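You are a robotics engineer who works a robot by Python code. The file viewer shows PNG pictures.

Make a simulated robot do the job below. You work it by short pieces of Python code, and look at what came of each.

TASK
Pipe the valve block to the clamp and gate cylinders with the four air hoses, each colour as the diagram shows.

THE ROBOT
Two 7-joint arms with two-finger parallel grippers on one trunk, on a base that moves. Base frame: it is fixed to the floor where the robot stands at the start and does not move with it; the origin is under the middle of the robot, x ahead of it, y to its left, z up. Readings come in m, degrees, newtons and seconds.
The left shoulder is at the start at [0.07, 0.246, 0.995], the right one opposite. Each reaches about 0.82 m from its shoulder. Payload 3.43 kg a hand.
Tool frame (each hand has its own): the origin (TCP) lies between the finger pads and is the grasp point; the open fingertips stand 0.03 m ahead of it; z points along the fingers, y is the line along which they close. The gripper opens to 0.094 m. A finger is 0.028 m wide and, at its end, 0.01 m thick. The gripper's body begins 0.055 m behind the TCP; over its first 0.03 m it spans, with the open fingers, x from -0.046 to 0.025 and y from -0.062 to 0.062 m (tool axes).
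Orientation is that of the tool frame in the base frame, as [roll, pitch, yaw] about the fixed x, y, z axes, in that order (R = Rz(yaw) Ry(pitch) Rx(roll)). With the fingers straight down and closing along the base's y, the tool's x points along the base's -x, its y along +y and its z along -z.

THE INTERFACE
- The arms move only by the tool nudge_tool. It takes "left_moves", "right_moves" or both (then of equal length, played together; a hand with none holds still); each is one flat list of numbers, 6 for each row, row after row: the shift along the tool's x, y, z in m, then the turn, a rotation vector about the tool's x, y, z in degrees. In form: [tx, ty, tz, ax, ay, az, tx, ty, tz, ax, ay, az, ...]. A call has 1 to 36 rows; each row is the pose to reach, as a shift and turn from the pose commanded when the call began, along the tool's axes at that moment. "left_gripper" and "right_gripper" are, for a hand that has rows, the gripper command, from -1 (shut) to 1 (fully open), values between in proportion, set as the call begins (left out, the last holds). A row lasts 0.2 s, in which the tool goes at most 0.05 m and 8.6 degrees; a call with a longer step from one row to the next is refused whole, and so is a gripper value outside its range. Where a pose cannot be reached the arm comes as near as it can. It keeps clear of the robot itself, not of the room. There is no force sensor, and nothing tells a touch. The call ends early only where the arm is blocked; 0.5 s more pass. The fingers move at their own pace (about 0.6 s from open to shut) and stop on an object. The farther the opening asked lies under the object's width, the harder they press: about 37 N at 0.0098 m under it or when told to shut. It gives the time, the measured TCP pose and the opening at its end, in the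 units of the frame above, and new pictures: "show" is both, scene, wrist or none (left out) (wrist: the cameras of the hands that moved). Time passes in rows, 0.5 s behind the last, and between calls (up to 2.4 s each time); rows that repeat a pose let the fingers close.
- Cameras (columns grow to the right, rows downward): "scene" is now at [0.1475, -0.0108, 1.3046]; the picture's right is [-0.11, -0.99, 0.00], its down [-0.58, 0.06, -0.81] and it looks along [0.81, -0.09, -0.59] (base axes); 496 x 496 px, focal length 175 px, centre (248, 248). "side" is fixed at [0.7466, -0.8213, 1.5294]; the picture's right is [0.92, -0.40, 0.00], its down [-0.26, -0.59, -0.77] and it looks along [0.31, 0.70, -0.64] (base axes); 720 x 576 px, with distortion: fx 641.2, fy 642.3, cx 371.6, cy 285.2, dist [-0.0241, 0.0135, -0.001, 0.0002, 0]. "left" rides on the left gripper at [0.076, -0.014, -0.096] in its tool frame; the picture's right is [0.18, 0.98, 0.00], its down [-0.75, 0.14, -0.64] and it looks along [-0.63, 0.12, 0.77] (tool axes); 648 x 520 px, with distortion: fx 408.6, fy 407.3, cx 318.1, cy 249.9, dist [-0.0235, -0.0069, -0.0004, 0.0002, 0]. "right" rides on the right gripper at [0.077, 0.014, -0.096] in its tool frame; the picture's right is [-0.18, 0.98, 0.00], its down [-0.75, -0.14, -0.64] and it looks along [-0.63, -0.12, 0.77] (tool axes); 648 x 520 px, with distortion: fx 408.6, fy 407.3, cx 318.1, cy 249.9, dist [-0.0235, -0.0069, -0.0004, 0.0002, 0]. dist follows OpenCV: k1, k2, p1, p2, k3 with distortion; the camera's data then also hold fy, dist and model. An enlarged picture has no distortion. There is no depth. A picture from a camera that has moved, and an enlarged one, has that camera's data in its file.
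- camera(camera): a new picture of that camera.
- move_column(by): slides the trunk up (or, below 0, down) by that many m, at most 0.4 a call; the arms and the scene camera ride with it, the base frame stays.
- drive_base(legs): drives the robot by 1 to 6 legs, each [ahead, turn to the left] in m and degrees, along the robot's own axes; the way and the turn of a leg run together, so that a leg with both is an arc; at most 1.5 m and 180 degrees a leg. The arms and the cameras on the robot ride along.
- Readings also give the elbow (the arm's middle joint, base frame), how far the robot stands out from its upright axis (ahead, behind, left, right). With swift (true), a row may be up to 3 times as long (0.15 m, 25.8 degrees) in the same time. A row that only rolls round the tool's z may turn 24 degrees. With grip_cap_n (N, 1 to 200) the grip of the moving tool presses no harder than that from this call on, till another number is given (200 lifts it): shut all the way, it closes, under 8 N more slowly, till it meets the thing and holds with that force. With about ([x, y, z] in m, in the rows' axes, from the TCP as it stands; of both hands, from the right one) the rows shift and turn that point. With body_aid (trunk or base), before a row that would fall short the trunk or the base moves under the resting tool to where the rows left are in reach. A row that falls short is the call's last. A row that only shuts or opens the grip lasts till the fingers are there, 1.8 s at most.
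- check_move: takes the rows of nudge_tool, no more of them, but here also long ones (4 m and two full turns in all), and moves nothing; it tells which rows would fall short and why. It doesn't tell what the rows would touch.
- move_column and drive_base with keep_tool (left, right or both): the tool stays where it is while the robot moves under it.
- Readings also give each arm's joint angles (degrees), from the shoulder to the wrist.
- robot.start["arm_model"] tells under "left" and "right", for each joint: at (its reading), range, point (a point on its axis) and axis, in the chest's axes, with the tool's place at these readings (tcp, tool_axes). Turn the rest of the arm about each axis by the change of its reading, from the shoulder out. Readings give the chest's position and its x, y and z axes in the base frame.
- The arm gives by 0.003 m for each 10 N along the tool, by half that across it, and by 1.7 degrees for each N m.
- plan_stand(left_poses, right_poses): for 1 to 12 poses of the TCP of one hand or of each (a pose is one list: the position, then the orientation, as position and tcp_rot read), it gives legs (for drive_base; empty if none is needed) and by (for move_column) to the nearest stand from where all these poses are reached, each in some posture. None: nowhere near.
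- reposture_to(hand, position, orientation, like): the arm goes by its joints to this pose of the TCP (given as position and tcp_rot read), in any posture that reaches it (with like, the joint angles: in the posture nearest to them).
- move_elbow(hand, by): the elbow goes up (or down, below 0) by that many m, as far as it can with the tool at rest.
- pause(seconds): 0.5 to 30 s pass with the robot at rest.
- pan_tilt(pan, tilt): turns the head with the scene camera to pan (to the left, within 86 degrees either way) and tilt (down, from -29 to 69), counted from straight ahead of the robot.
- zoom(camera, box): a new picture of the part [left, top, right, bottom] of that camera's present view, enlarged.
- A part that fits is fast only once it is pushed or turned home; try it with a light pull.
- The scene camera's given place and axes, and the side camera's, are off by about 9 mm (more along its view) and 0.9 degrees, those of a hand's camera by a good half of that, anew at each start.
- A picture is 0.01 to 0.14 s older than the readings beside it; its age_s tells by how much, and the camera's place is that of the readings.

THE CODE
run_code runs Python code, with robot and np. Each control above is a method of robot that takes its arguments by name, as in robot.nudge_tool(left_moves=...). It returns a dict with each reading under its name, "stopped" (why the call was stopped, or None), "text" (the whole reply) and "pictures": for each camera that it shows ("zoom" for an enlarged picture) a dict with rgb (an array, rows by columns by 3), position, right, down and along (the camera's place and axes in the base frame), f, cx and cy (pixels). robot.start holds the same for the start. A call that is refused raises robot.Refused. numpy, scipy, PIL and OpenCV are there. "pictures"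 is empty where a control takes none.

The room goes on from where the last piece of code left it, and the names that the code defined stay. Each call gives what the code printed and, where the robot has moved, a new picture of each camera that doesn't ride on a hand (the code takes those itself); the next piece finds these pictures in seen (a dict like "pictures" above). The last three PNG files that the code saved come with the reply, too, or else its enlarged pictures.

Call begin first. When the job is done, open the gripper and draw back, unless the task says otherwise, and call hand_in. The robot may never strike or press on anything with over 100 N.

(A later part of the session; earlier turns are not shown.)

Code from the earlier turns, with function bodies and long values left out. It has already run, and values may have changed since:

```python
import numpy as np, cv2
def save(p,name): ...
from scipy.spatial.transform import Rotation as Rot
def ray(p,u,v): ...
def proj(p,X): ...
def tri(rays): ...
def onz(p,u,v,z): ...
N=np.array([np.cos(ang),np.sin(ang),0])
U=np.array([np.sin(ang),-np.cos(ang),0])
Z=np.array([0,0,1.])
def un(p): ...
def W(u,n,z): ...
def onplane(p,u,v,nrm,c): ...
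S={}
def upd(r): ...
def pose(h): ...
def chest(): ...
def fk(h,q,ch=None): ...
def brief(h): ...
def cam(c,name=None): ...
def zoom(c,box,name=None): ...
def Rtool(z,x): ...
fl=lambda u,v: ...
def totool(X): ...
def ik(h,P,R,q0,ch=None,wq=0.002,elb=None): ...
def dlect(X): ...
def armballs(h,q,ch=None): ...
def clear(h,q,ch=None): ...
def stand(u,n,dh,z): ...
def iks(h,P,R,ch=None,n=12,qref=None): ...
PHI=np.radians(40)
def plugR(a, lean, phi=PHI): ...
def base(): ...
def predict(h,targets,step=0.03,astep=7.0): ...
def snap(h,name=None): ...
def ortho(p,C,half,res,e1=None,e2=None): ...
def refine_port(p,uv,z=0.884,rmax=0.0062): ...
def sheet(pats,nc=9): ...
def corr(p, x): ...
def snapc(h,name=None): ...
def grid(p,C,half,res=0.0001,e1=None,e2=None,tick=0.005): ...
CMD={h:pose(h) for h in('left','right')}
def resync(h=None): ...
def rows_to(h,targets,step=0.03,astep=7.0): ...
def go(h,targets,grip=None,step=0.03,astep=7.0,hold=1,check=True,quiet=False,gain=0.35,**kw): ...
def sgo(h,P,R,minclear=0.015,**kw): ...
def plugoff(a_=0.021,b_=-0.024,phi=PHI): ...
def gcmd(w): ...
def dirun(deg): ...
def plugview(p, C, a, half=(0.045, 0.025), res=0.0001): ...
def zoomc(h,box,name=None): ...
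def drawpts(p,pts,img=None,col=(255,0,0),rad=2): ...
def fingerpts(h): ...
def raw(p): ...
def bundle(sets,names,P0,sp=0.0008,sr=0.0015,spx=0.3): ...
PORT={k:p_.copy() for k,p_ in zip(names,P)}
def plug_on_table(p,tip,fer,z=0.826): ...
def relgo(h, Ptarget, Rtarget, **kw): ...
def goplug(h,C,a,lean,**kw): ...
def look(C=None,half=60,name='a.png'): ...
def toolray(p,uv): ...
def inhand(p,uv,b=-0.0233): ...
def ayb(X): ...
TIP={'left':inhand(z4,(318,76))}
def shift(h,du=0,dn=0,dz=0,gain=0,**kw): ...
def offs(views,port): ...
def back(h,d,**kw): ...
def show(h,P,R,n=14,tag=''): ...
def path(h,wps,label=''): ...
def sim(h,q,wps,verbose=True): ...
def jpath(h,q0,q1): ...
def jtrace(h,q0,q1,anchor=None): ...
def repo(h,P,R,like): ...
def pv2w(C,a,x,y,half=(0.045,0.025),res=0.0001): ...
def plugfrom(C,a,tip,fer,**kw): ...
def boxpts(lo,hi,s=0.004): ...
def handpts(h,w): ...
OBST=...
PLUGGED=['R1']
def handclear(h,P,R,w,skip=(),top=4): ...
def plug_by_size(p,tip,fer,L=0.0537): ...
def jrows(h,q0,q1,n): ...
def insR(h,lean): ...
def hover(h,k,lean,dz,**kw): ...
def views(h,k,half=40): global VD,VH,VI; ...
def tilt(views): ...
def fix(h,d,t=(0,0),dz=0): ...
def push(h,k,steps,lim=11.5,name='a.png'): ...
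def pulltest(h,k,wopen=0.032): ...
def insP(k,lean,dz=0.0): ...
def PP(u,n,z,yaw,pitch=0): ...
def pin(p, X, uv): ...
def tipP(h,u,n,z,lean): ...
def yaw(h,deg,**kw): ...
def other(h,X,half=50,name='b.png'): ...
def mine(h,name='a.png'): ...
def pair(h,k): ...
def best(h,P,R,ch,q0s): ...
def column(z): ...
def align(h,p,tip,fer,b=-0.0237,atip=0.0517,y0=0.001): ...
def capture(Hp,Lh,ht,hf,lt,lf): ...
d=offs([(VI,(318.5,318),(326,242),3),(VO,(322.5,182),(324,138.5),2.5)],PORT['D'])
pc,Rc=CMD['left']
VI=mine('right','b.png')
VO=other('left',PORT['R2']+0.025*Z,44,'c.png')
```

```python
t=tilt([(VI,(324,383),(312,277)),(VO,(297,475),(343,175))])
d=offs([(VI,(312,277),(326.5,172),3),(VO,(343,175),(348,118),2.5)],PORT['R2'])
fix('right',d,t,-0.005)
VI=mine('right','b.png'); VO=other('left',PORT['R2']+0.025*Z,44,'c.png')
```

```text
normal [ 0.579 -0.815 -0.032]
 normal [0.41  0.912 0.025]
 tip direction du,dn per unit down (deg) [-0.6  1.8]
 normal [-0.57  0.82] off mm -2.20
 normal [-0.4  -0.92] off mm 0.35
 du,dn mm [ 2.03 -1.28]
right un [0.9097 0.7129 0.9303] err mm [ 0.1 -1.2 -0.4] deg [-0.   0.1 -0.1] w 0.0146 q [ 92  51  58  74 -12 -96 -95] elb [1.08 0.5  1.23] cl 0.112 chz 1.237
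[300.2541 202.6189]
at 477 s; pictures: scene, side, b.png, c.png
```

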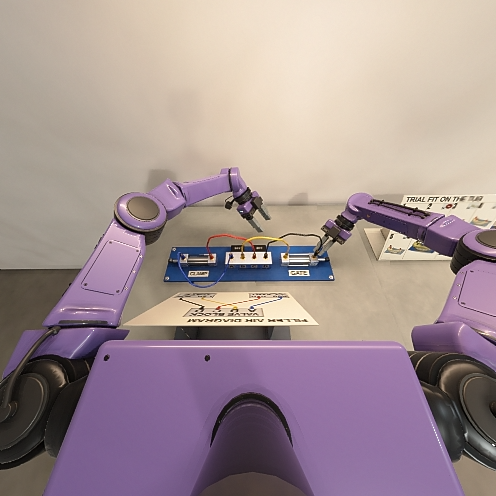

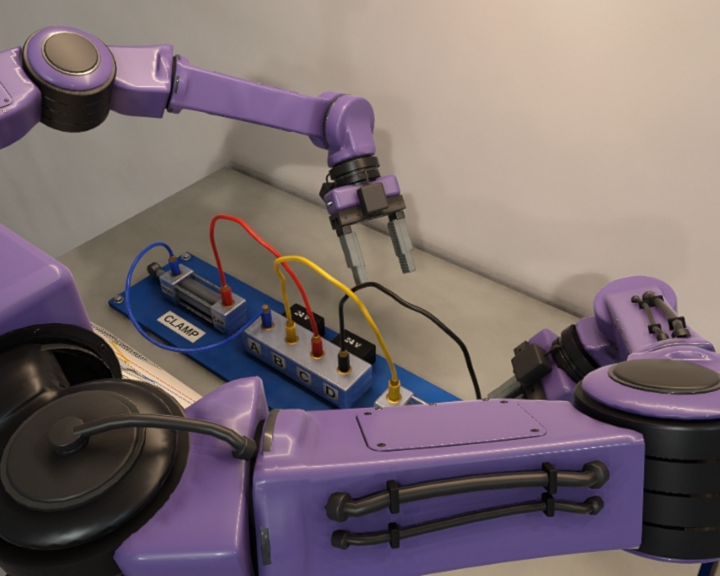

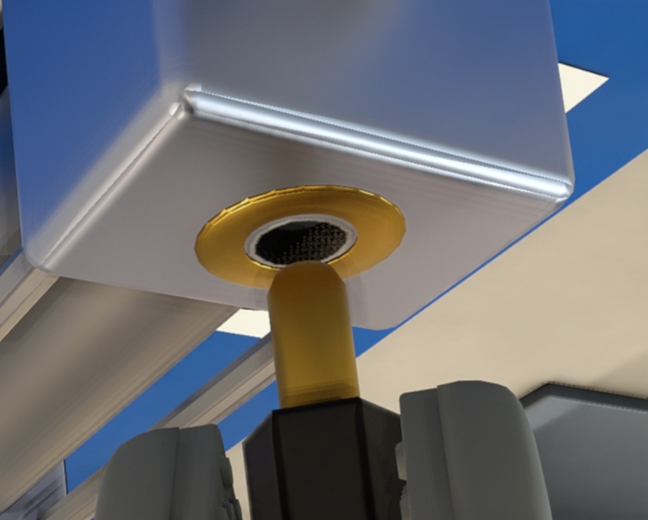

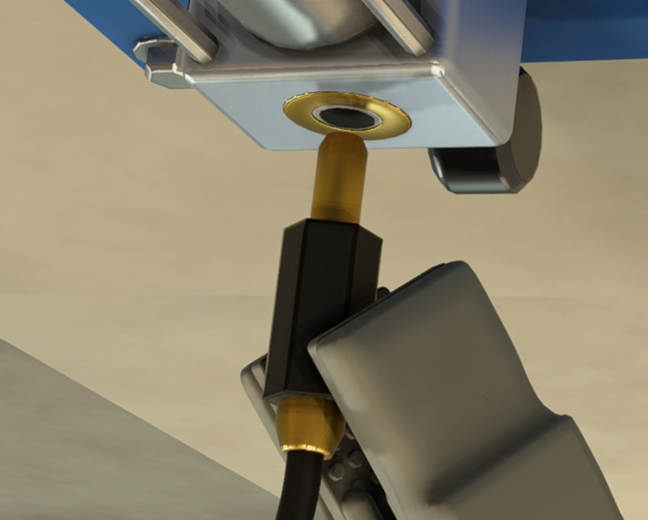

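```python
d=offs([(VI,(307,297),(301,242),3),(VO,(342.5,153),(347,118),2.5)],PORT['R2']); fix('right',d*0.8)
push('right','R2',[0.008,0.008,0.005,0.003,0.003])
```

```text
normal [-0.58  0.81] off mm -0.03
 normal [-0.4  -0.92] off mm -0.01
 du,dn mm [ 0.05 -0.01]
right un [0.9097 0.713  0.9302] err mm [ 0.1 -1.1 -0.5] deg [-0.   0.1 -0.1] w 0.0146 q [ 92  51  58  74 -12 -96 -95] elb [1.08 0.5  1.23] cl 0.112 chz 1.237
right un [0.9101 0.7127 0.9231] err mm [ 0.5 -1.5  0.4] deg [-0.1  0.2 -0.1] w 0.0146 q [ 91  50  58  73 -12 -95 -96] elb [1.08 0.51 1.23] cl 0.114 chz 1.239
right un [0.9088 0.7135 0.916 ] err mm [-0.7 -0.6  1.3] deg [-0.1  0.2 -0.2] w 0.0146 q [ 91  50  58  72 -12 -95 -96] elb [1.07 0.5  1.22] cl 0.114 chz 1.239
right un [0.908  0.714  0.9125] err mm [-1.6 -0.1  2.8] deg [-0.1  0.3 -0.1] w 0.0146 q [ 90  49  58  71 -11 -95 -97] elb [1.07 0.51 1.22] cl 0.114 chz 1.239
right un [0.9086 0.7131 0.9099] err mm [-1.  -1.1  3.2] deg [-0.   0.3 -0.1] w 0.0146 q [ 90  49  58  71 -11 -95 -98] elb [1.07 0.51 1.22] cl 0.114 chz 1.239
right un [0.9086 0.7132 0.9098] err mm [-0.9 -1.   6.1] deg [-0.3  0.4  0. ] w 0.0146 q [ 89  49  58  71 -11 -95 -98] elb [1.07 0.51 1.22] cl 0.113 chz 1.238
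at 482 s; pictures: scene, side, a.png
```

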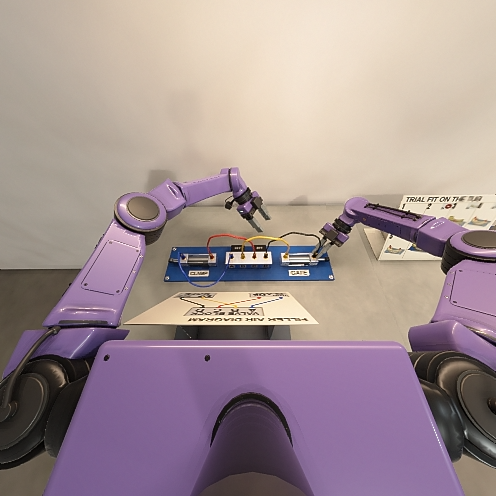

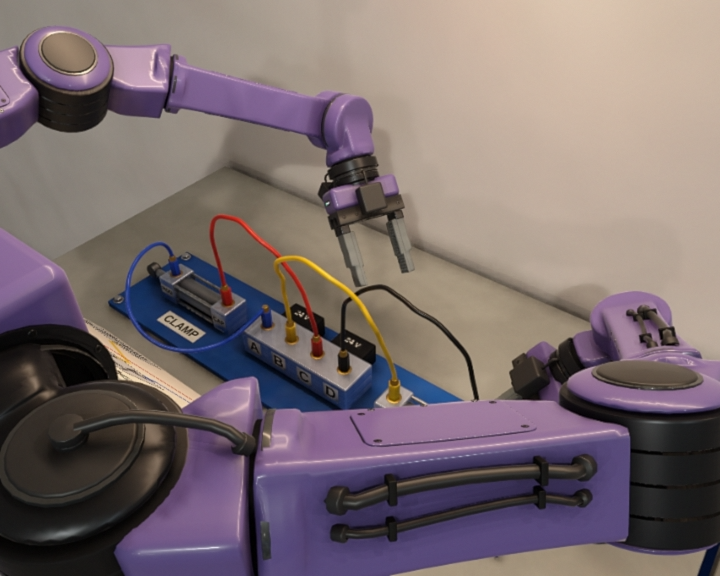

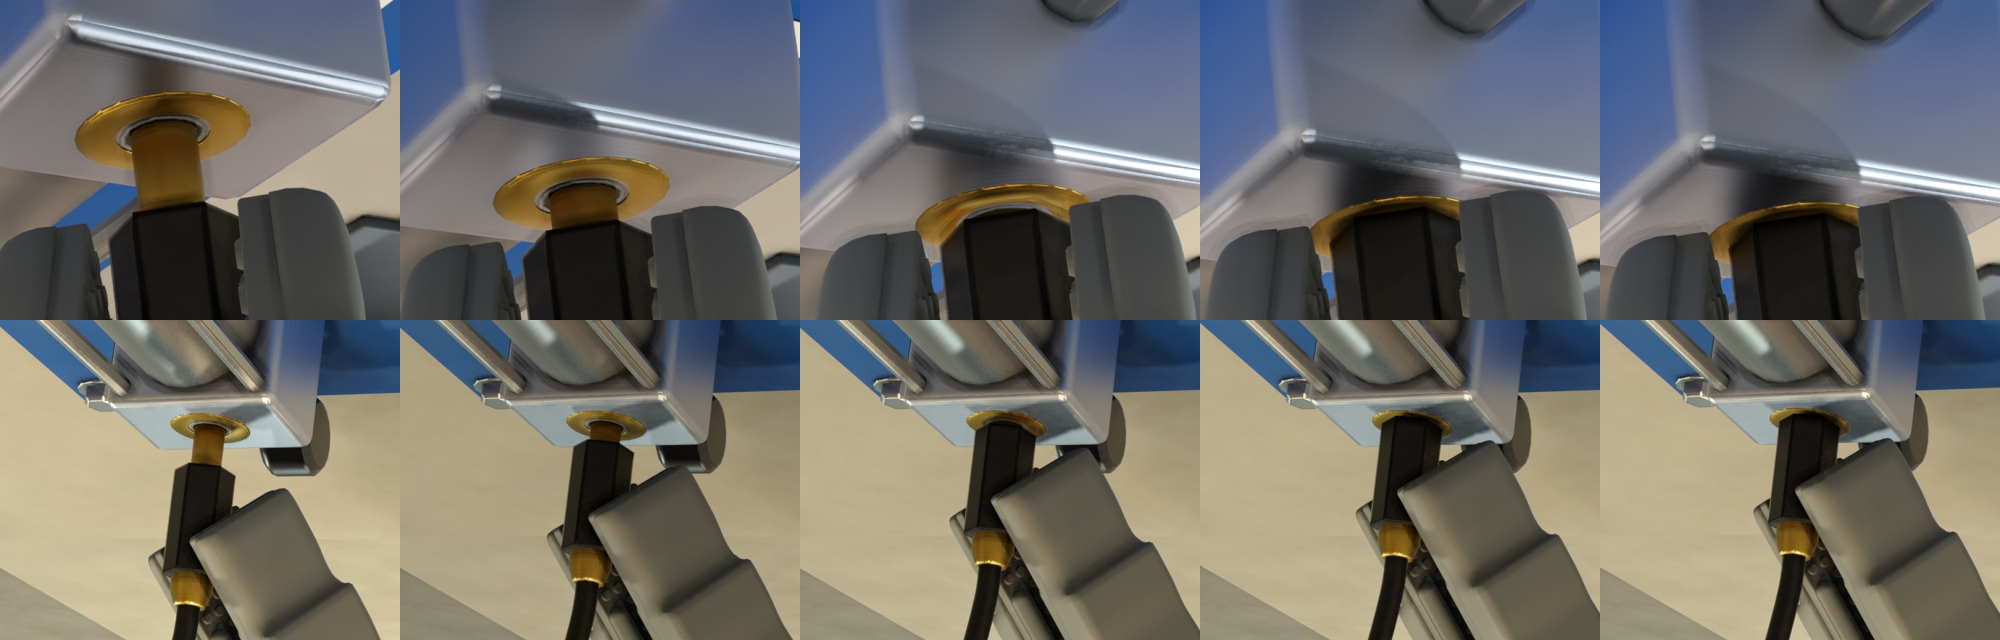

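```python
pulltest('right','R2',0.032); PLUGGED.append('R2')
back('right',0.05,step=0.015)
sgo('right',W(1.02,0.72,1.12),plugR(-Z,dirun(15)),gain=0.3,grip=1)
sgo('left',*tipP('left',0.60,0.83,1.02,150),gain=0.3)
sgo('left',*tipP('left',0.42,0.82,1.13,150),gain=0.3)
sgo('left',*tipP('left',0.27,0.72,1.13,160),gain=0.3)
Hv=look(W(0.60,0.70,0.93),68,'b.png'); Dv=zoom('side',[90,180,540,540],'c.png')
```

```text
right un [0.9085 0.713  0.9099] err mm [-1.1 -1.1  0.1] deg [ 0.   0.1 -0.2] w 0.0146 q [ 90  49  57  72 -11 -94 -97] elb [1.07 0.51 1.22] cl 0.112 chz 1.238
right un [0.9084 0.7129 0.91  ] err mm [-1.2 -1.2 -2.6] deg [-0.1  0.  -0. ] w 0.0146 q [ 90  50  57  72 -12 -94 -97] elb [1.07 0.5  1.22] cl 0.112 chz 1.237
right un [0.9084 0.7129 0.91  ] err mm [-1.2 -1.2 -0.4] deg [-0.   0.1  0. ] w 0.0146 q [ 90  50  57  72 -12 -94 -97] elb [1.07 0.51 1.22] cl 0.113 chz 1.239
right un [0.9088 0.7148 0.9097] err mm [-0.8  0.7 -0.7] deg [-0.   0.1  0. ] w 0.0325 q [ 90  49  57  72 -12 -94 -97] elb [1.07 0.51 1.22] cl 0.112 chz 1.238
right un [0.9354 0.7341 0.9482] err mm [ 0.6 -0.8 -0.1] deg [-0.   0.1  0. ] w 0.0325 q [  94   49   57   66   -6 -103  -95] elb [1.07 0.51 1.24] cl 0.112 chz 1.238
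right un [1.0184 0.7201 1.1191] err mm [-1.6  0.1 -0.9] deg [0.  0.1 0. ] w 0.0938 q [ 118   71   56   78   -2 -115  -63] elb [1.13 0.42 1.28] cl 0.114 chz 1.242
left un [0.5883 0.8396 1.0757] err mm [2.1 1.5 2.5] deg [-0. -0.  0.] w 0.0597 q [101   8  54  42 134  98  48] elb [0.36 0.59 1.28] cl 0.064 chz 1.242
left un [0.4086 0.829  1.1827] err mm [ 2.4  0.8 -0.5] deg [-0.  -0.   0.1] w 0.0597 q [116  27  48  48 123 122  30] elb [0.26 0.55 1.34] cl 0.080 chz 1.242
left un [0.2522 0.7247 1.1847] err mm [-2.8 -0.9  1.5] deg [-0.2  0.3 -0. ] w 0.0597 q [138  60  35  77 113 117  36] elb [0.13 0.43 1.34] cl 0.087 chz 1.240
at 494 s; pictures: scene, side, a.png, b.png, c.png
```

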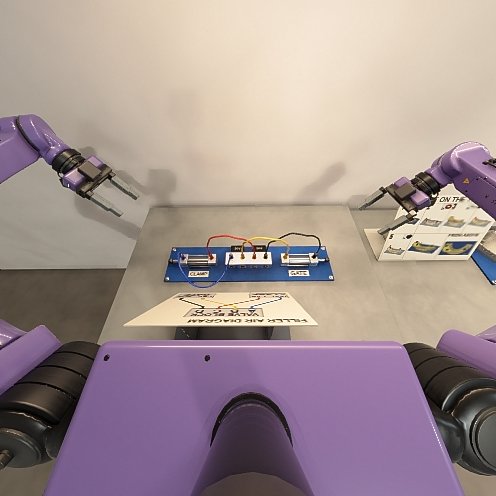

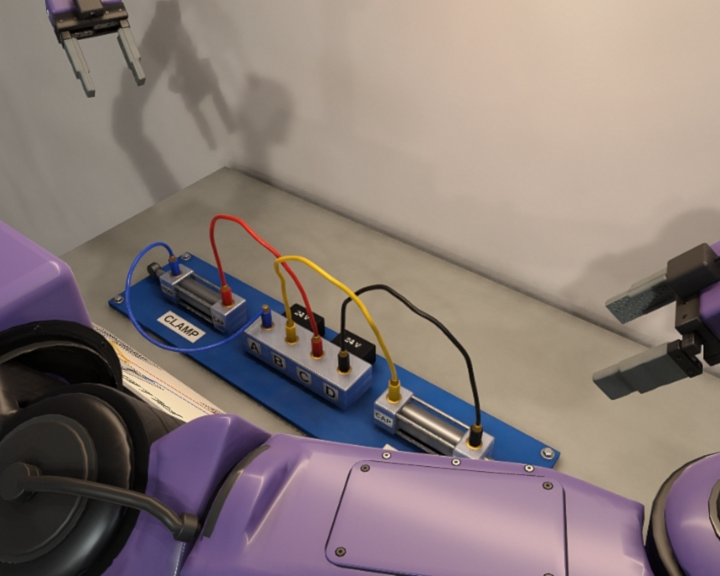

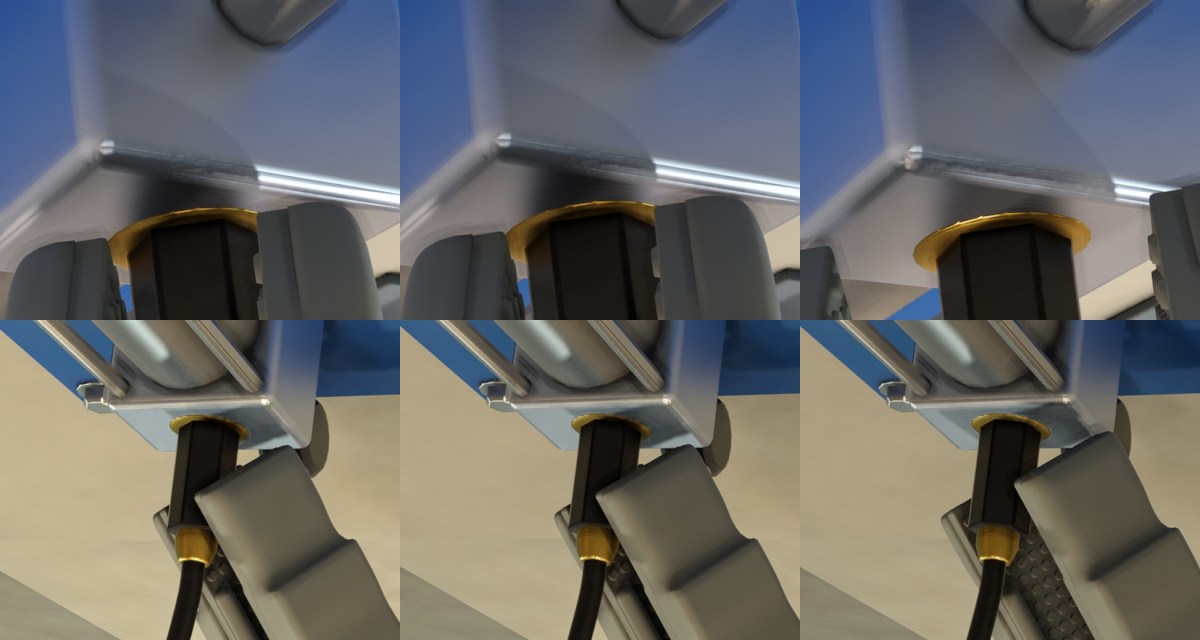

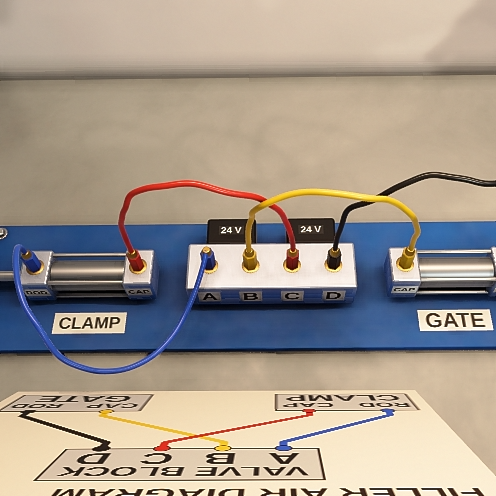

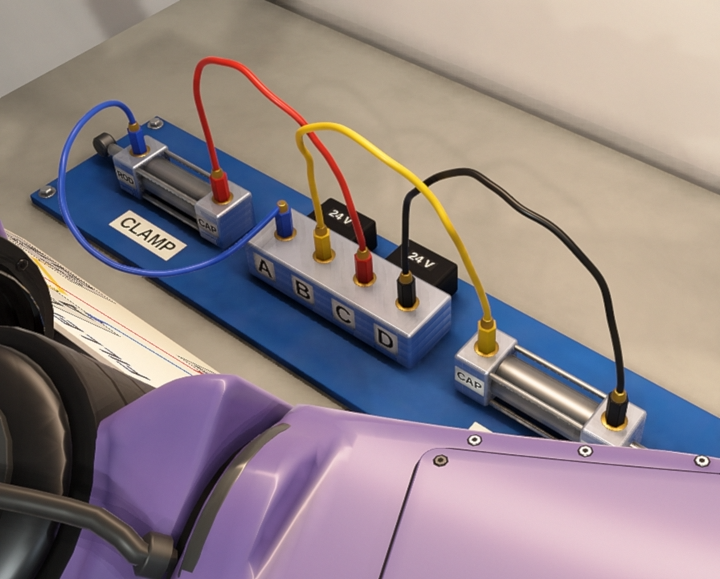

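```python
r=shift('left',grip=1,hold=3)
try:
    print(r['text'][:1500])
except Exception as e:
    print(r, e)
import inspect
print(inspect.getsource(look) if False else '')
z=robot.zoom(camera='side',box=[200,120,560,408])
from PIL import Image
Image.fromarray(z['pictures']['zoom']['rgb']).save('final_side.png')
```

```text
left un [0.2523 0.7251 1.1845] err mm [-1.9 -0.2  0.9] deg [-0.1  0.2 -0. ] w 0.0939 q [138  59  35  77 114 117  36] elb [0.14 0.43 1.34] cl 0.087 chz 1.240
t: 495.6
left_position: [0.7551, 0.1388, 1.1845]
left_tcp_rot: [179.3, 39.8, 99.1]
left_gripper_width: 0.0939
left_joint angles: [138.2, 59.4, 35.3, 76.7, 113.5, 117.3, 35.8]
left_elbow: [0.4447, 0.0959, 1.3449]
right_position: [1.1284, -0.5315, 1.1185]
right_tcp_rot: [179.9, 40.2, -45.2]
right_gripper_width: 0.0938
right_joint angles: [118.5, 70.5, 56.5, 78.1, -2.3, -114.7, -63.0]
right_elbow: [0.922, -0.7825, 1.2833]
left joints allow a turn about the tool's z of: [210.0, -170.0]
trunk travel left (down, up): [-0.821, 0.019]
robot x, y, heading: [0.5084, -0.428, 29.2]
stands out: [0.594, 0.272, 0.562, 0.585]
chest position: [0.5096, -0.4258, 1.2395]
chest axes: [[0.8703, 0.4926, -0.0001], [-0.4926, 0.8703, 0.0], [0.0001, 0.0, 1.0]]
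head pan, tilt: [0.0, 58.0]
at 496 s; pictures: scene, side, final_side.png
```

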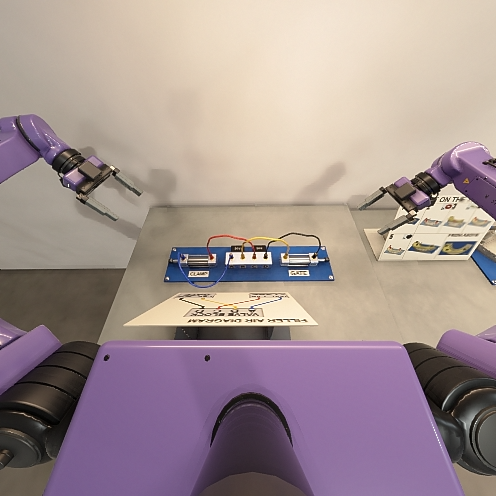

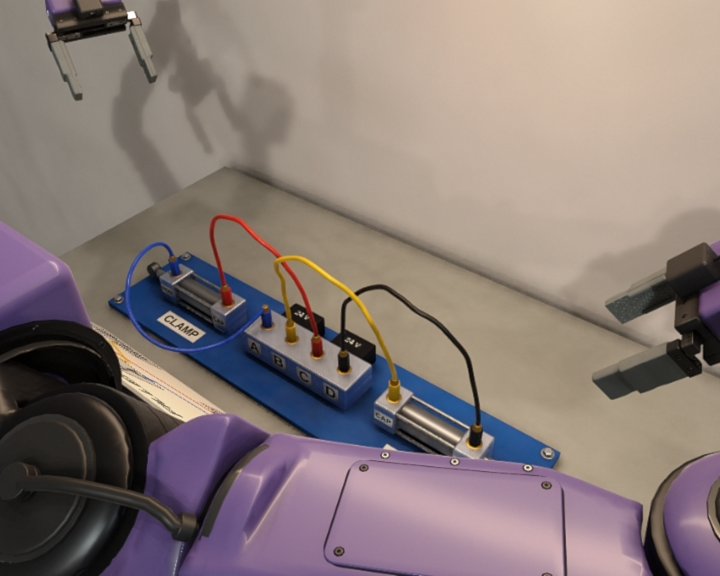

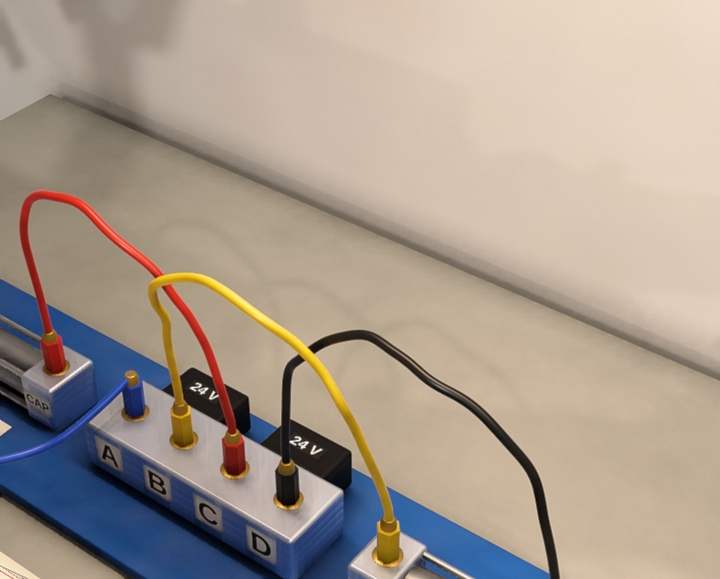

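```python
z=robot.zoom(camera='side',box=[240,285,370,389])
Image.fromarray(z['pictures']['zoom']['rgb']).save('f1.png')
z=robot.zoom(camera='side',box=[140,235,270,339])
Image.fromarray(z['pictures']['zoom']['rgb']).save('f2.png')
z=robot.zoom(camera='scene',box=[160,190,340,370])
Image.fromarray(z['pictures']['zoom']['rgb']).save('f3.png')
```

```text
at 496 s; pictures: f1.png, f2.png, f3.png
```

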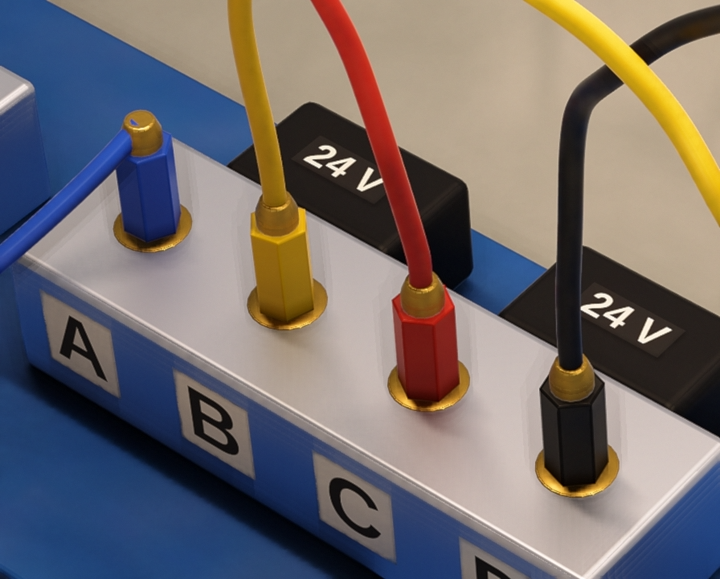

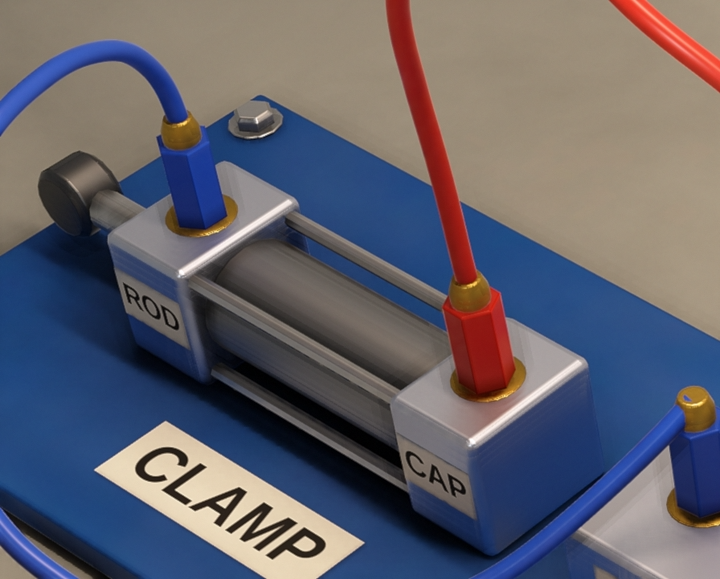

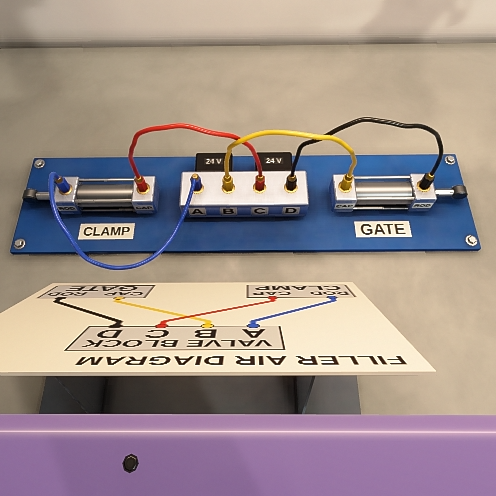

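```python
ps=zoom('side',[110,215,300,367],'f1.png')
ph=zoom('scene',[165,235,245,315],'f2.png')
for k in ['R1','K1','A','B']:
    print(k,proj(ps,PORT[k])[0].round(1),proj(ph,PORT[k])[0].round(1))
print(TIP,PHI)
```

```text
R1 [235.6 226. ] [ 89.1 162.4]
K1 [432.  335.8] [270.  160.4]
A [581.  418.5] [394.7 158.6]
B [670.6 471.8] [466.9 159.6]
{'left': array([ 0.0219, -0.0009,  0.051 ]), 'right': array([0.0163, 0.0026, 0.0557])} 0.6981317007977318
at 496 s; pictures: f1.png, f2.png
```

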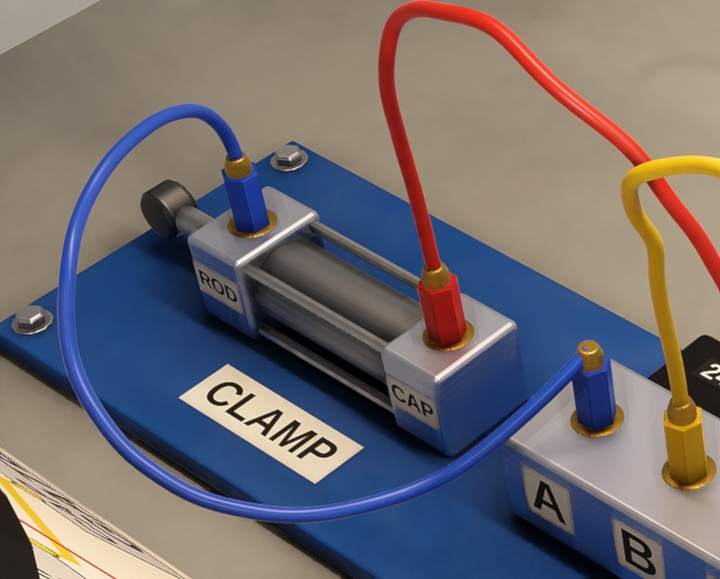

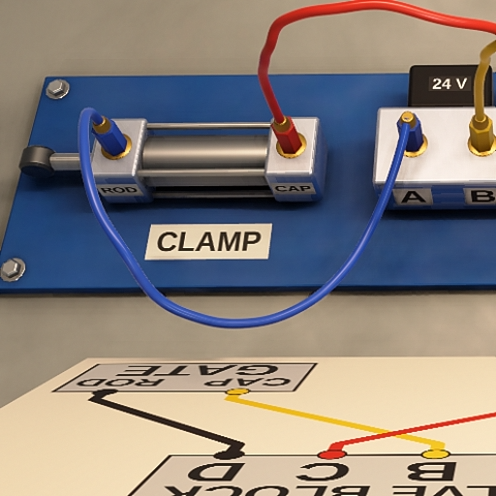

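```python
ps2=pin(ps,PORT['K1'],(448,335)); ph2=pin(ph,PORT['K1'],(291,149))
for k in ['R1','K1','A','B']:
    print(k,proj(ps2,PORT[k])[0].round(1),proj(ph2,PORT[k])[0].round(1))
from scipy.interpolate import splprep,splev
cs=np.array([(236,155),(222,125),(190,110),(150,124),(105,170),(74,235),(66,310),(78,380),(115,440),(180,488),(250,510),(310,514),(380,501),(450,470),(510,425),(555,383),(580,360)],float)
chd=np.array([(103,124),(95,113),(86,118),(84,150),(90,190),(110,235),(135,275),(175,310),(230,323),(280,314),(330,285),(370,230),(393,175),(404,135)],float)
def dens(c,n=300):
    tck,_=splprep(c.T,s=0); return np.array(splev(np.linspace(0,1,n),tck)).T
H=dens(chd,300); RH=[ray(ph2,*h) for h in H]
for c in cs:
    r1=ray(ps2,*c); res=[tri([r1,r2]) for r2 in RH]; e=np.array([x[1].sum() for x in res])
    idx=[i for i in range(len(e)) if (i==0 or e[i]<e[i-1]) and (i==len(e)-1 or e[i]<e[i+1]) and e[i]<0.006]
    print(c,[(i,un(res[i][0]).round(3).tolist(),round(e[i]*1000,1)) for i in idx])
print(OBST,PLUGGED)
```

```text
R1 [252.2 225.4] [112.2 150.7]
K1 [448.  335.1] [291. 149.]
A [596.6 417.6] [414.8 147.6]
B [686.1 470.9] [486.9 148.6]
[236. 155.] [(0, [0.351, 0.69, 0.922], np.float64(0.2)), (14, [0.33, 0.702, 0.905], np.float64(0.3)), (271, [0.56, 0.562, 1.095], np.float64(0.0))]
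[222. 125.] [(3, [0.36, 0.682, 0.946], np.float64(0.4)), (9, [0.35, 0.688, 0.938], np.float64(0.2)), (275, [0.563, 0.558, 1.11], np.float64(0.0))]
[190. 110.] [(0, [0.374, 0.661, 0.972], np.float64(0.8)), (14, [0.355, 0.672, 0.957], np.float64(0.4)), (270, [0.564, 0.549, 1.121], np.float64(0.3))]
[150. 124.] [(28, [0.364, 0.648, 0.968], np.float64(0.3)), (256, [0.56, 0.538, 1.121], np.float64(0.2))]
[105. 170.] [(52, [0.375, 0.619, 0.969], np.float64(0.3)), (232, [0.55, 0.526, 1.108], np.float64(0.1))]
[ 74. 235.] [(81, [0.393, 0.59, 0.965], np.float64(0.2)), (205, [0.532, 0.521, 1.078], np.float64(0.1))]
[ 66. 310.] [(109, [0.41, 0.57, 0.951], np.float64(0.0)), (174, [0.496, 0.528, 1.025], np.float64(0.2))]
[ 78. 380.] [(141, [0.441, 0.552, 0.947], np.float64(2.9))]
[115. 440.] [(141, [0.425, 0.568, 0.898], np.float64(5.9))]
[180. 488.] [(127, [0.379, 0.608, 0.81], np.float64(0.0)), (154, [0.431, 0.581, 0.862], np.float64(0.0))]
[250. 510.] [(99, [0.298, 0.681, 0.687], np.float64(0.4)), (185, [0.468, 0.586, 0.869], np.float64(0.1))]
[310. 514.] [(80, [0.236, 0.749, 0.59], np.float64(0.3)), (205, [0.488, 0.598, 0.869], np.float64(0.3))]
[380. 501.] [(57, [0.157, 0.844, 0.472], np.float64(0.5)), (228, [0.506, 0.618, 0.872], np.float64(0.5))]
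[450. 470.] [(33, [0.094, 0.944, 0.383], np.float64(0.1)), (251, [0.52, 0.642, 0.877], np.float64(0.4))]
[510. 425.] [(2, [0.111, 0.986, 0.402], np.float64(1.4)), (11, [0.072, 1.015, 0.357], np.float64(0.2)), (274, [0.53, 0.666, 0.889], np.float64(0.4))]
[555. 383.] [(293, [0.537, 0.685, 0.9], np.float64(0.6))]
[580. 360.] [(299, [0.539, 0.694, 0.904], np.float64(4.8))]
{'coil1': ((0.536, 0.722, 0.83), (0.596, 0.765, 0.873)), 'coil2': ((0.632, 0.722, 0.83), (0.692, 0.766, 0.873)), 'block': ((0.518, 0.672, 0.83), (0.712, 0.725, 0.875)), 'cyl1': ((0.32, 0.675, 0.83), (0.48, 0.717, 0.875)), 'cyl2': ((0.752, 0.678, 0.83), (0.912, 0.722, 0.875)), 'plate': ((0.257, 0.612, 0.82), (0.975, 0.783, 0.83))} ['R1', 'A', 'B', 'K2', 'K1', 'C', 'D', 'R2']
at 496 s; pictures: none, as the robot has not moved
```

```python
def Rlean(deg,phi): return plugR(-Z,dirun(deg),np.radians(phi))
R0=Rlean(140,8); P0=W(0.36,0.645,1.09)
print(predict('left',[(P0,R0)]), handclear('left',P0,R0,0.04))
r=sgo('left',P0,R0,grip=gcmd(0.04),hold=2)
pl=snapc('left','f1.png')
```

```text
(np.float64(0.08695997295943406), np.float64(2.111848230670124e-05), array([147.1425,  60.6253,  32.7269, 120.5703,  91.7157,  88.8129,  65.8926])) [(0.1476, 'fing', 'lect'), (0.1487, 'fing', 'plugR1'), (0.1646, 'fing', 'plugK1'), (0.1793, 'rail', 'lect')]
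left un [0.3602 0.6462 1.0886] err mm [ 0.2  1.2 -1.4] deg [-0.   0.1  0.1] w 0.0405 q [146  60  34 120  92  88  67] elb [0.13 0.41 1.36] cl 0.087 chz 1.240
at 498 s; pictures: scene, side, f1.png
```

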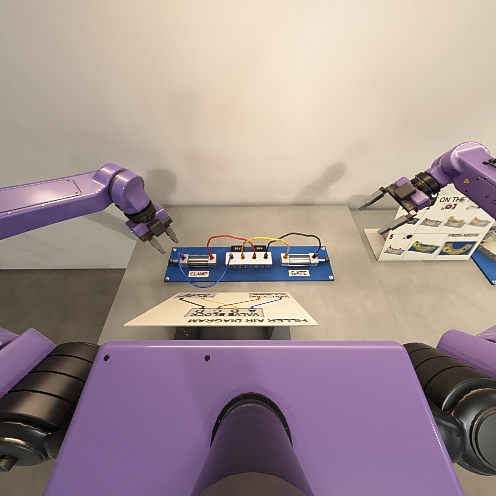

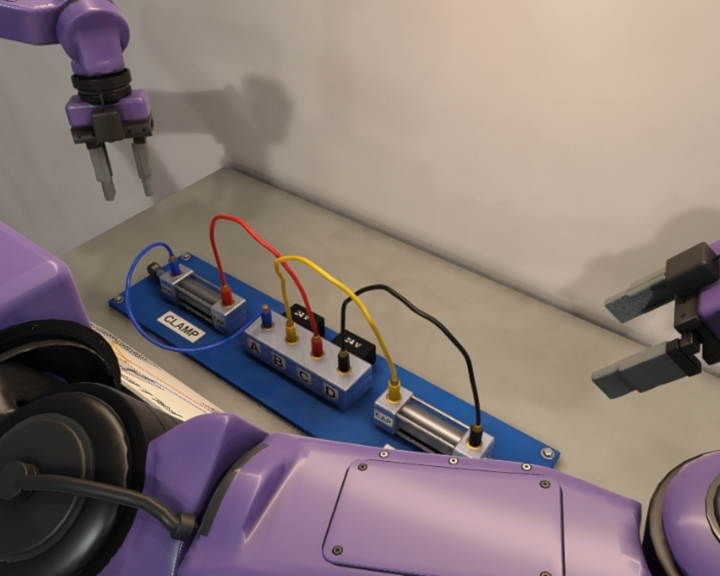

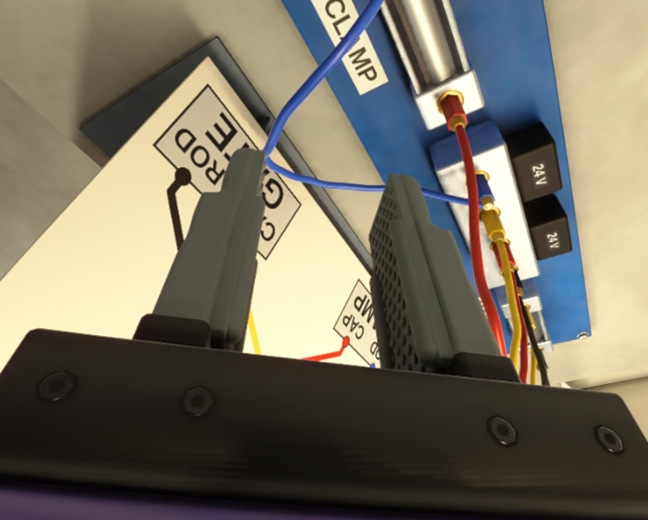

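```python
print(proj(pl,PORT['K1']))
pl2=pin(pl,PORT['K1'],(451,100))
cl_=np.array([(378,2),(355,33),(330,63),(305,90),(285,114),(273,138),(268,157),(277,169),(300,178),(335,185),(380,188),(425,192),(462,201)],float)
HL=dens(cl_,300); RL=[ray(pl2,*h) for h in HL]
for c in dens(cs,30):
    r1=ray(ps2,*c); res=[tri([r1,r2]) for r2 in RL]; e=np.array([x[1].sum() for x in res])
    idx=[i for i in range(len(e)) if (i==0 or e[i]<e[i-1]) and (i==len(e)-1 or e[i]<e[i+1]) and e[i]<0.004]
    out=[]
    for i in idx:
        X=res[i][0]; d=np.linalg.norm(H-proj(ph2,X)[0],axis=1).min()
        out.append((i,un(X).round(3).tolist(),round(float(e[i])*1000,1),'head px %.0f'%d))
    print(c.round(),out)
```

```text
[[450.3802 103.8156]]
[236. 155.] [(236, [0.427, 0.643, 0.985], 0.3, 'head px 82')]
[221. 124.] [(235, [0.419, 0.645, 0.995], 0.1, 'head px 62')]
[190. 110.] [(6, [0.35, 0.675, 0.953], 0.1, 'head px 6'), (223, [0.41, 0.64, 1.001], 0.1, 'head px 41')]
[157. 120.] [(42, [0.356, 0.657, 0.962], 0.2, 'head px 6'), (205, [0.404, 0.629, 1.0], 0.1, 'head px 38')]
[129. 141.] [(71, [0.361, 0.639, 0.964], 0.1, 'head px 8'), (189, [0.4, 0.618, 0.995], 0.2, 'head px 33')]
[107. 167.] [(93, [0.367, 0.624, 0.963], 0.1, 'head px 7'), (175, [0.398, 0.608, 0.988], 0.0, 'head px 23')]
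[ 89. 197.] [(112, [0.374, 0.61, 0.961], 0.2, 'head px 8'), (164, [0.397, 0.599, 0.979], 0.3, 'head px 13')]
[ 76. 229.] [(130, [0.384, 0.596, 0.959], 0.1, 'head px 7'), (154, [0.396, 0.59, 0.969], 0.0, 'head px 4')]
[ 68. 262.] [(143, [0.394, 0.585, 0.955], 0.5, 'head px 4')]
[ 66. 297.] [(143, [0.398, 0.579, 0.945], 3.0, 'head px 4')]
[ 67. 331.] []
[ 73. 365.] [(143, [0.409, 0.568, 0.924], 3.7, 'head px 7')]
[ 85. 397.] [(143, [0.415, 0.565, 0.914], 1.0, 'head px 11')]
[104. 427.] [(131, [0.415, 0.568, 0.896], 0.2, 'head px 12'), (153, [0.428, 0.561, 0.91], 0.0, 'head px 11')]
[127. 452.] [(117, [0.414, 0.574, 0.878], 0.0, 'head px 9'), (161, [0.44, 0.561, 0.904], 0.3, 'head px 11')]
[154. 473.] [(103, [0.414, 0.581, 0.86], 0.3, 'head px 4'), (169, [0.451, 0.563, 0.897], 0.2, 'head px 11')]
[185. 490.] [(89, [0.415, 0.591, 0.844], 0.2, 'head px 4'), (177, [0.461, 0.566, 0.892], 0.3, 'head px 11')]
[217. 502.] [(75, [0.416, 0.602, 0.828], 0.1, 'head px 14'), (186, [0.472, 0.572, 0.887], 0.3, 'head px 11')]
[250. 510.] [(59, [0.416, 0.616, 0.812], 0.4, 'head px 25'), (196, [0.482, 0.579, 0.883], 0.3, 'head px 9')]
[285. 514.] [(42, [0.414, 0.631, 0.797], 0.1, 'head px 38'), (205, [0.491, 0.586, 0.88], 0.4, 'head px 9')]
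[319. 513.] [(23, [0.412, 0.648, 0.781], 0.2, 'head px 52'), (215, [0.499, 0.596, 0.878], 0.3, 'head px 8')]
[353. 508.] [(1, [0.406, 0.668, 0.765], 0.3, 'head px 69'), (225, [0.506, 0.605, 0.877], 0.5, 'head px 7')]
[386. 499.] [(236, [0.512, 0.617, 0.877], 0.2, 'head px 6')]
[418. 487.] [(246, [0.518, 0.627, 0.878], 0.5, 'head px 6')]
[449. 471.] [(257, [0.523, 0.639, 0.881], 0.3, 'head px 5')]
[477. 452.] [(268, [0.528, 0.65, 0.885], 0.3, 'head px 4')]
[504. 430.] [(279, [0.532, 0.661, 0.89], 0.5, 'head px 3')]
[530. 407.] [(291, [0.536, 0.672, 0.896], 0.1, 'head px 3')]
[555. 383.] [(299, [0.539, 0.681, 0.902], 4.0, 'head px 3')]
[580. 360.] []
at 498 s; pictures: none, as the robot has not moved
```

```python
def nrm(v): v=np.array(v,float); return v/np.linalg.norm(v)
G0=W(0.379,0.603,0.960); G1=W(0.358,0.692,1.03)
t0=nrm(W(0.52,-0.83,-0.15)); t1=nrm(W(0.45,0.03,0.89))
for z0u in [(0.6,0.45,-0.65),(0.5,0.42,-0.76),(0.4,0.38,-0.83)]:
    z0=W(*z0u); z0=nrm(z0-t0*(z0@t0)); Ra=Rtool(z0,-t0)
    Rb=Rtool(np.cross(N,t1)*(1 if np.cross(N,t1)@U>0 else -1),-t1)
    ang=np.degrees(np.linalg.norm(Rot.from_matrix(Rb@Ra.T).as_rotvec()))
    Pa=G0-Ra[:,2]*0.015; Pb=G1-Rb[:,2]*0.015
    print(z0u,'rot',ang.round(),un(Ra[:,1]).round(2),un(Rb[:,1]).round(2),un(Rb[:,2]).round(2))
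    print('  ',predict('left',[(Pa-Ra[:,2]*0.07,Ra),(Pa,Ra)]),handclear('left',Pa,Ra,0.025))
    print('  ',predict('left',[(Pa-Ra[:,2]*0.07,Ra),(Pa,Ra),(Pb,Rb)]),handclear('left',Pb,Rb,0.025))
```

```text
(0.6, 0.45, -0.65) rot 87.0 [0.62 0.25 0.74] [-0.01  1.   -0.03] [ 0.89  0.   -0.45]
   (np.float64(0.038816950637339365), np.float64(0.018654543155340476), array([ 99.2905, 108.6289,  48.8661, 139.4643,  79.8624,  29.6715,  39.0155])) [(0.0326, 'box', 'lect'), (0.0425, 'rail', 'lect'), (0.0465, 'body', 'lect'), (0.0576, 'fing', 'lect')]
   (np.float64(0.038816950637339365), np.float64(0.018654543155340476), array([105.6233,  77.6571,  53.3359,  98.4755, 139.0452,  74.67  ,  58.8683])) [(0.0998, 'fing', 'plugR1'), (0.1314, 'fing', 'plugK1'), (0.1341, 'cam', 'plugR1'), (0.1351, 'fing', 'cyl1')]
(0.5, 0.42, -0.76) rot 86.0 [0.7  0.32 0.64] [-0.01  1.   -0.03] [ 0.89  0.   -0.45]
   (np.float64(0.049075394870556996), np.float64(0.029134948937365634), array([ 85.9624, 101.9287,  65.066 , 140.    ,  68.6764,  35.7476,  54.088 ])) [(0.0397, 'box', 'lect'), (0.0462, 'rail', 'lect'), (0.0489, 'body', 'lect'), (0.0618, 'fing', 'lect')]
   (np.float64(0.049075394870556996), np.float64(0.029134948937365634), array([ 90.9752,  79.2415,  70.1449,  98.4761, 134.3267,  76.0338,  61.399 ])) [(0.0998, 'fing', 'plugR1'), (0.1314, 'fing', 'plugK1'), (0.1341, 'cam', 'plugR1'), (0.1351, 'fing', 'cyl1')]
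(0.4, 0.38, -0.83) rot 86.0 [0.76 0.38 0.54] [-0.01  1.   -0.03] [ 0.89  0.   -0.45]
   (np.float64(0.056050475730047414), np.float64(0.035688979303963204), array([ 92.9021,  97.8488,  62.1252, 140.    ,  60.4497,  47.7513,  59.8708])) [(0.0454, 'box', 'lect'), (0.0499, 'rail', 'lect'), (0.0513, 'body', 'lect'), (0.0633, 'fing', 'lect')]
   (np.float64(0.056050475730047414), np.float64(0.035688979303963204), array([ 94.873 ,  78.9425,  65.7298,  98.4757, 135.4561,  75.6845,  60.8119])) [(0.0998, 'fing', 'plugR1'), (0.1314, 'fing', 'plugK1'), (0.1341, 'cam', 'plugR1'), (0.1351, 'fing', 'cyl1')]
at 498 s; pictures: none, as the robot has not moved
```

```python
r=upd(robot.drive_base(legs=[[-0.09,0]],keep_tool='both')); print(r['stopped']); resync(); base()
for h in ('left','right'): print(h,un(pose(h)[0]),S[h+'_joint angles'],clear(h,S[h+'_joint angles']))
z0=W(0.5,0.42,-0.76); z0=nrm(z0-t0*(z0@t0)); Ra=Rtool(z0,-t0)
Pa=G0-Ra[:,2]*0.015; Pb=G1-Rb[:,2]*0.015
print(predict('left',[(Pa-Ra[:,2]*0.07,Ra),(Pa,Ra)]))
print(predict('left',[(Pa-Ra[:,2]*0.07,Ra),(Pa,Ra),(Pb,Rb)]))
rows=rows_to('left',[(Pa-Ra[:,2]*0.07,Ra),(Pa,Ra),(Pb,Rb)],0.03,7.0)
print(len(rows),robot.check_move(left_moves=rows.ravel().tolist())['text'])
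```

```text
None
base u,n [0.6194 0.1436] dh -0.2 chest [0.6225 0.1444 1.2403] travel [-0.82, 0.02] None
left [0.3614 0.6467 1.0892] [132.7, 47.1, 40.3, 98.7, 99.3, 86.9, 57.3] 0.1428345170303285
right [1.0185 0.7193 1.1176] [106.3, 47.0, 57.3, 43.4, 13.4, -124.7, -68.0] 0.16908669041452784
(np.float64(0.04178250617330341), np.float64(0.004130506235817998), array([166.    , 117.6383,   0.0178, 126.907 ,  54.4809,  63.6569,  40.5957]))
(np.float64(0.04178250617330341), np.float64(0.061071570532380645), array([109.5151,  54.3431,  38.6142,  75.2069, 159.3589,  81.918 ,  44.288 ]))
23 every row is in reach
at 500 s; pictures: scene, side
```

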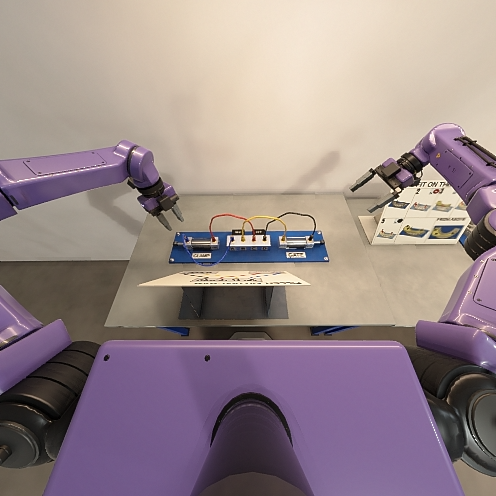

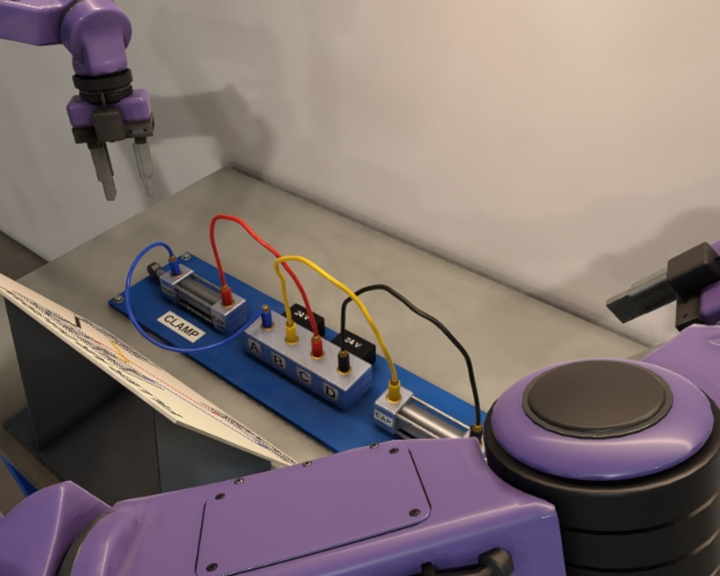

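```python
from scipy.spatial.transform import Slerp
def sl(R_a,R_b,t): return Slerp([0,1],Rot.from_matrix([R_a,R_b]))(t).as_matrix()
pc,Rc=pose('left'); Ph=Pa-Ra[:,2]*0.07
print(un(Ph))
for t in (0.33,0.66,1.0):
    P=pc+(Ph-pc)*t+Z*0.03*np.sin(np.pi*t); R=sl(Rc,Ra,t)
    print(handclear('left',P,R,0.03,top=2))
    r=sgo('left',P,R,grip=gcmd(0.03),minclear=0.025)
pl=snapc('left','f1.png')
```

```text
[0.3377 0.5655 1.0242]
[(0.1339, 'fing', 'lect'), (0.1457, 'rail', 'lect')]
left un [0.3528 0.6197 1.0921] err mm [-0.8 -0.2 -1.5] deg [-0.  -0.2  0.1] w 0.0304 q [141  63  38 114  92  76  59] elb [0.13 0.33 1.34] cl 0.143 chz 1.240
[(0.101, 'box', 'lect'), (0.1051, 'rail', 'lect')]
left un [0.3457 0.5925 1.0731] err mm [-0.1 -0.6  0.5] deg [0.2 0.1 0.1] w 0.0304 q [146  84  33 126  79  70  56] elb [0.09 0.26 1.26] cl 0.104 chz 1.241
[(0.0472, 'box', 'lect'), (0.0638, 'fing', 'lect')]
left un [0.3367 0.5661 1.0248] err mm [-1.1  0.6  0.6] deg [0.1 0.2 0.1] w 0.0304 q [140 110  31 133  68  63  39] elb [0.1  0.18 1.16] cl 0.053 chz 1.241
at 503 s; pictures: scene, side, f1.png
```

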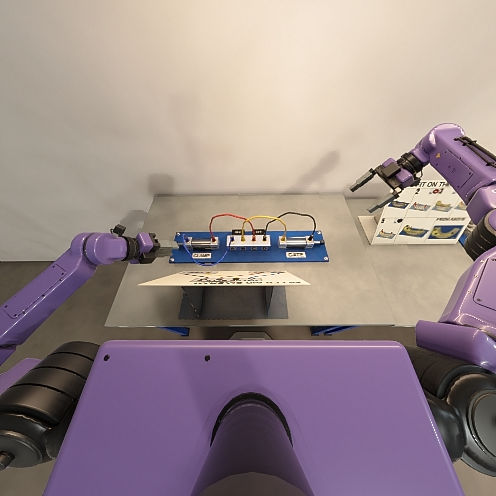

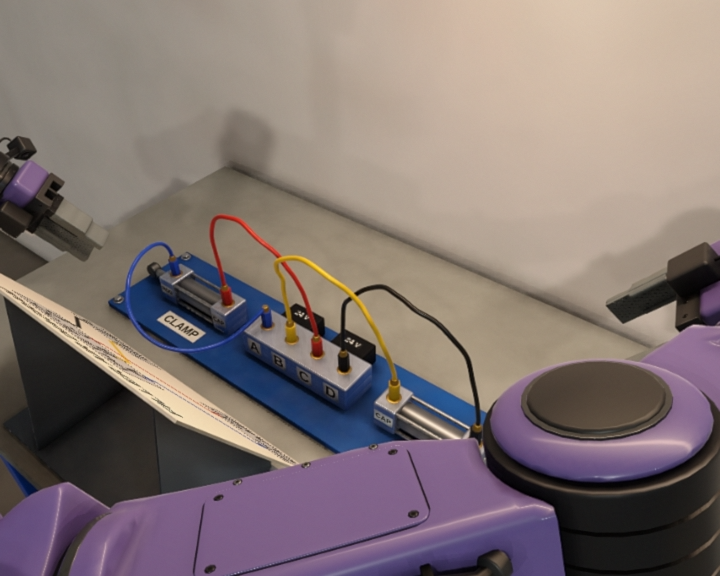

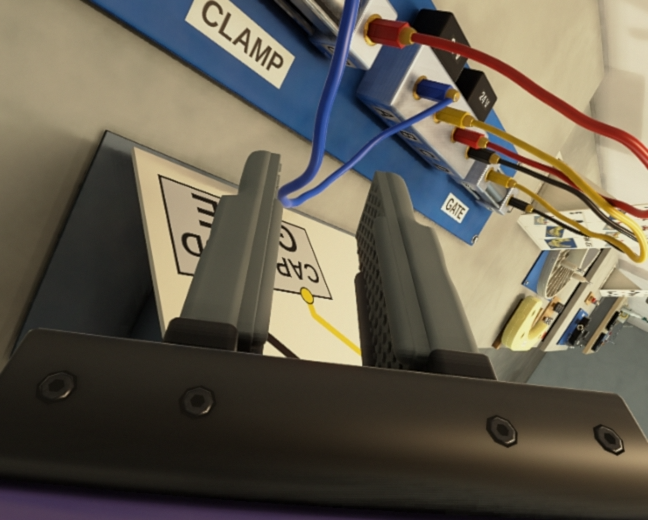

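```python
print(proj(pl,[G0,G0+t0*0.02,G0-t0*0.02]))
r=sgo('left',Pa,Ra,step=0.015,minclear=0.025,hold=2)
pl=snapc('left','f1.png'); zoom('side',[60,190,300,382],'f2.png')
print(proj(pl,[G0,G0+t0*0.02,G0-t0*0.02]))
```

```text
[[322.0962 137.8335]
 [313.9078 176.0434]
 [331.4359  94.3138]]
left un [0.3712 0.5987 0.9708] err mm [-0.5  2.3 -0.5] deg [-0.3 -0.2 -0.3] w 0.0304 q [140  76  13 126  84  24  60] elb [0.09 0.29 1.28] cl 0.045 chz 1.240
[[325.2486 231.6115]
 [313.6286 275.7135]
 [339.3473 178.0996]]
at 505 s; pictures: scene, side, f1.png, f2.png
```

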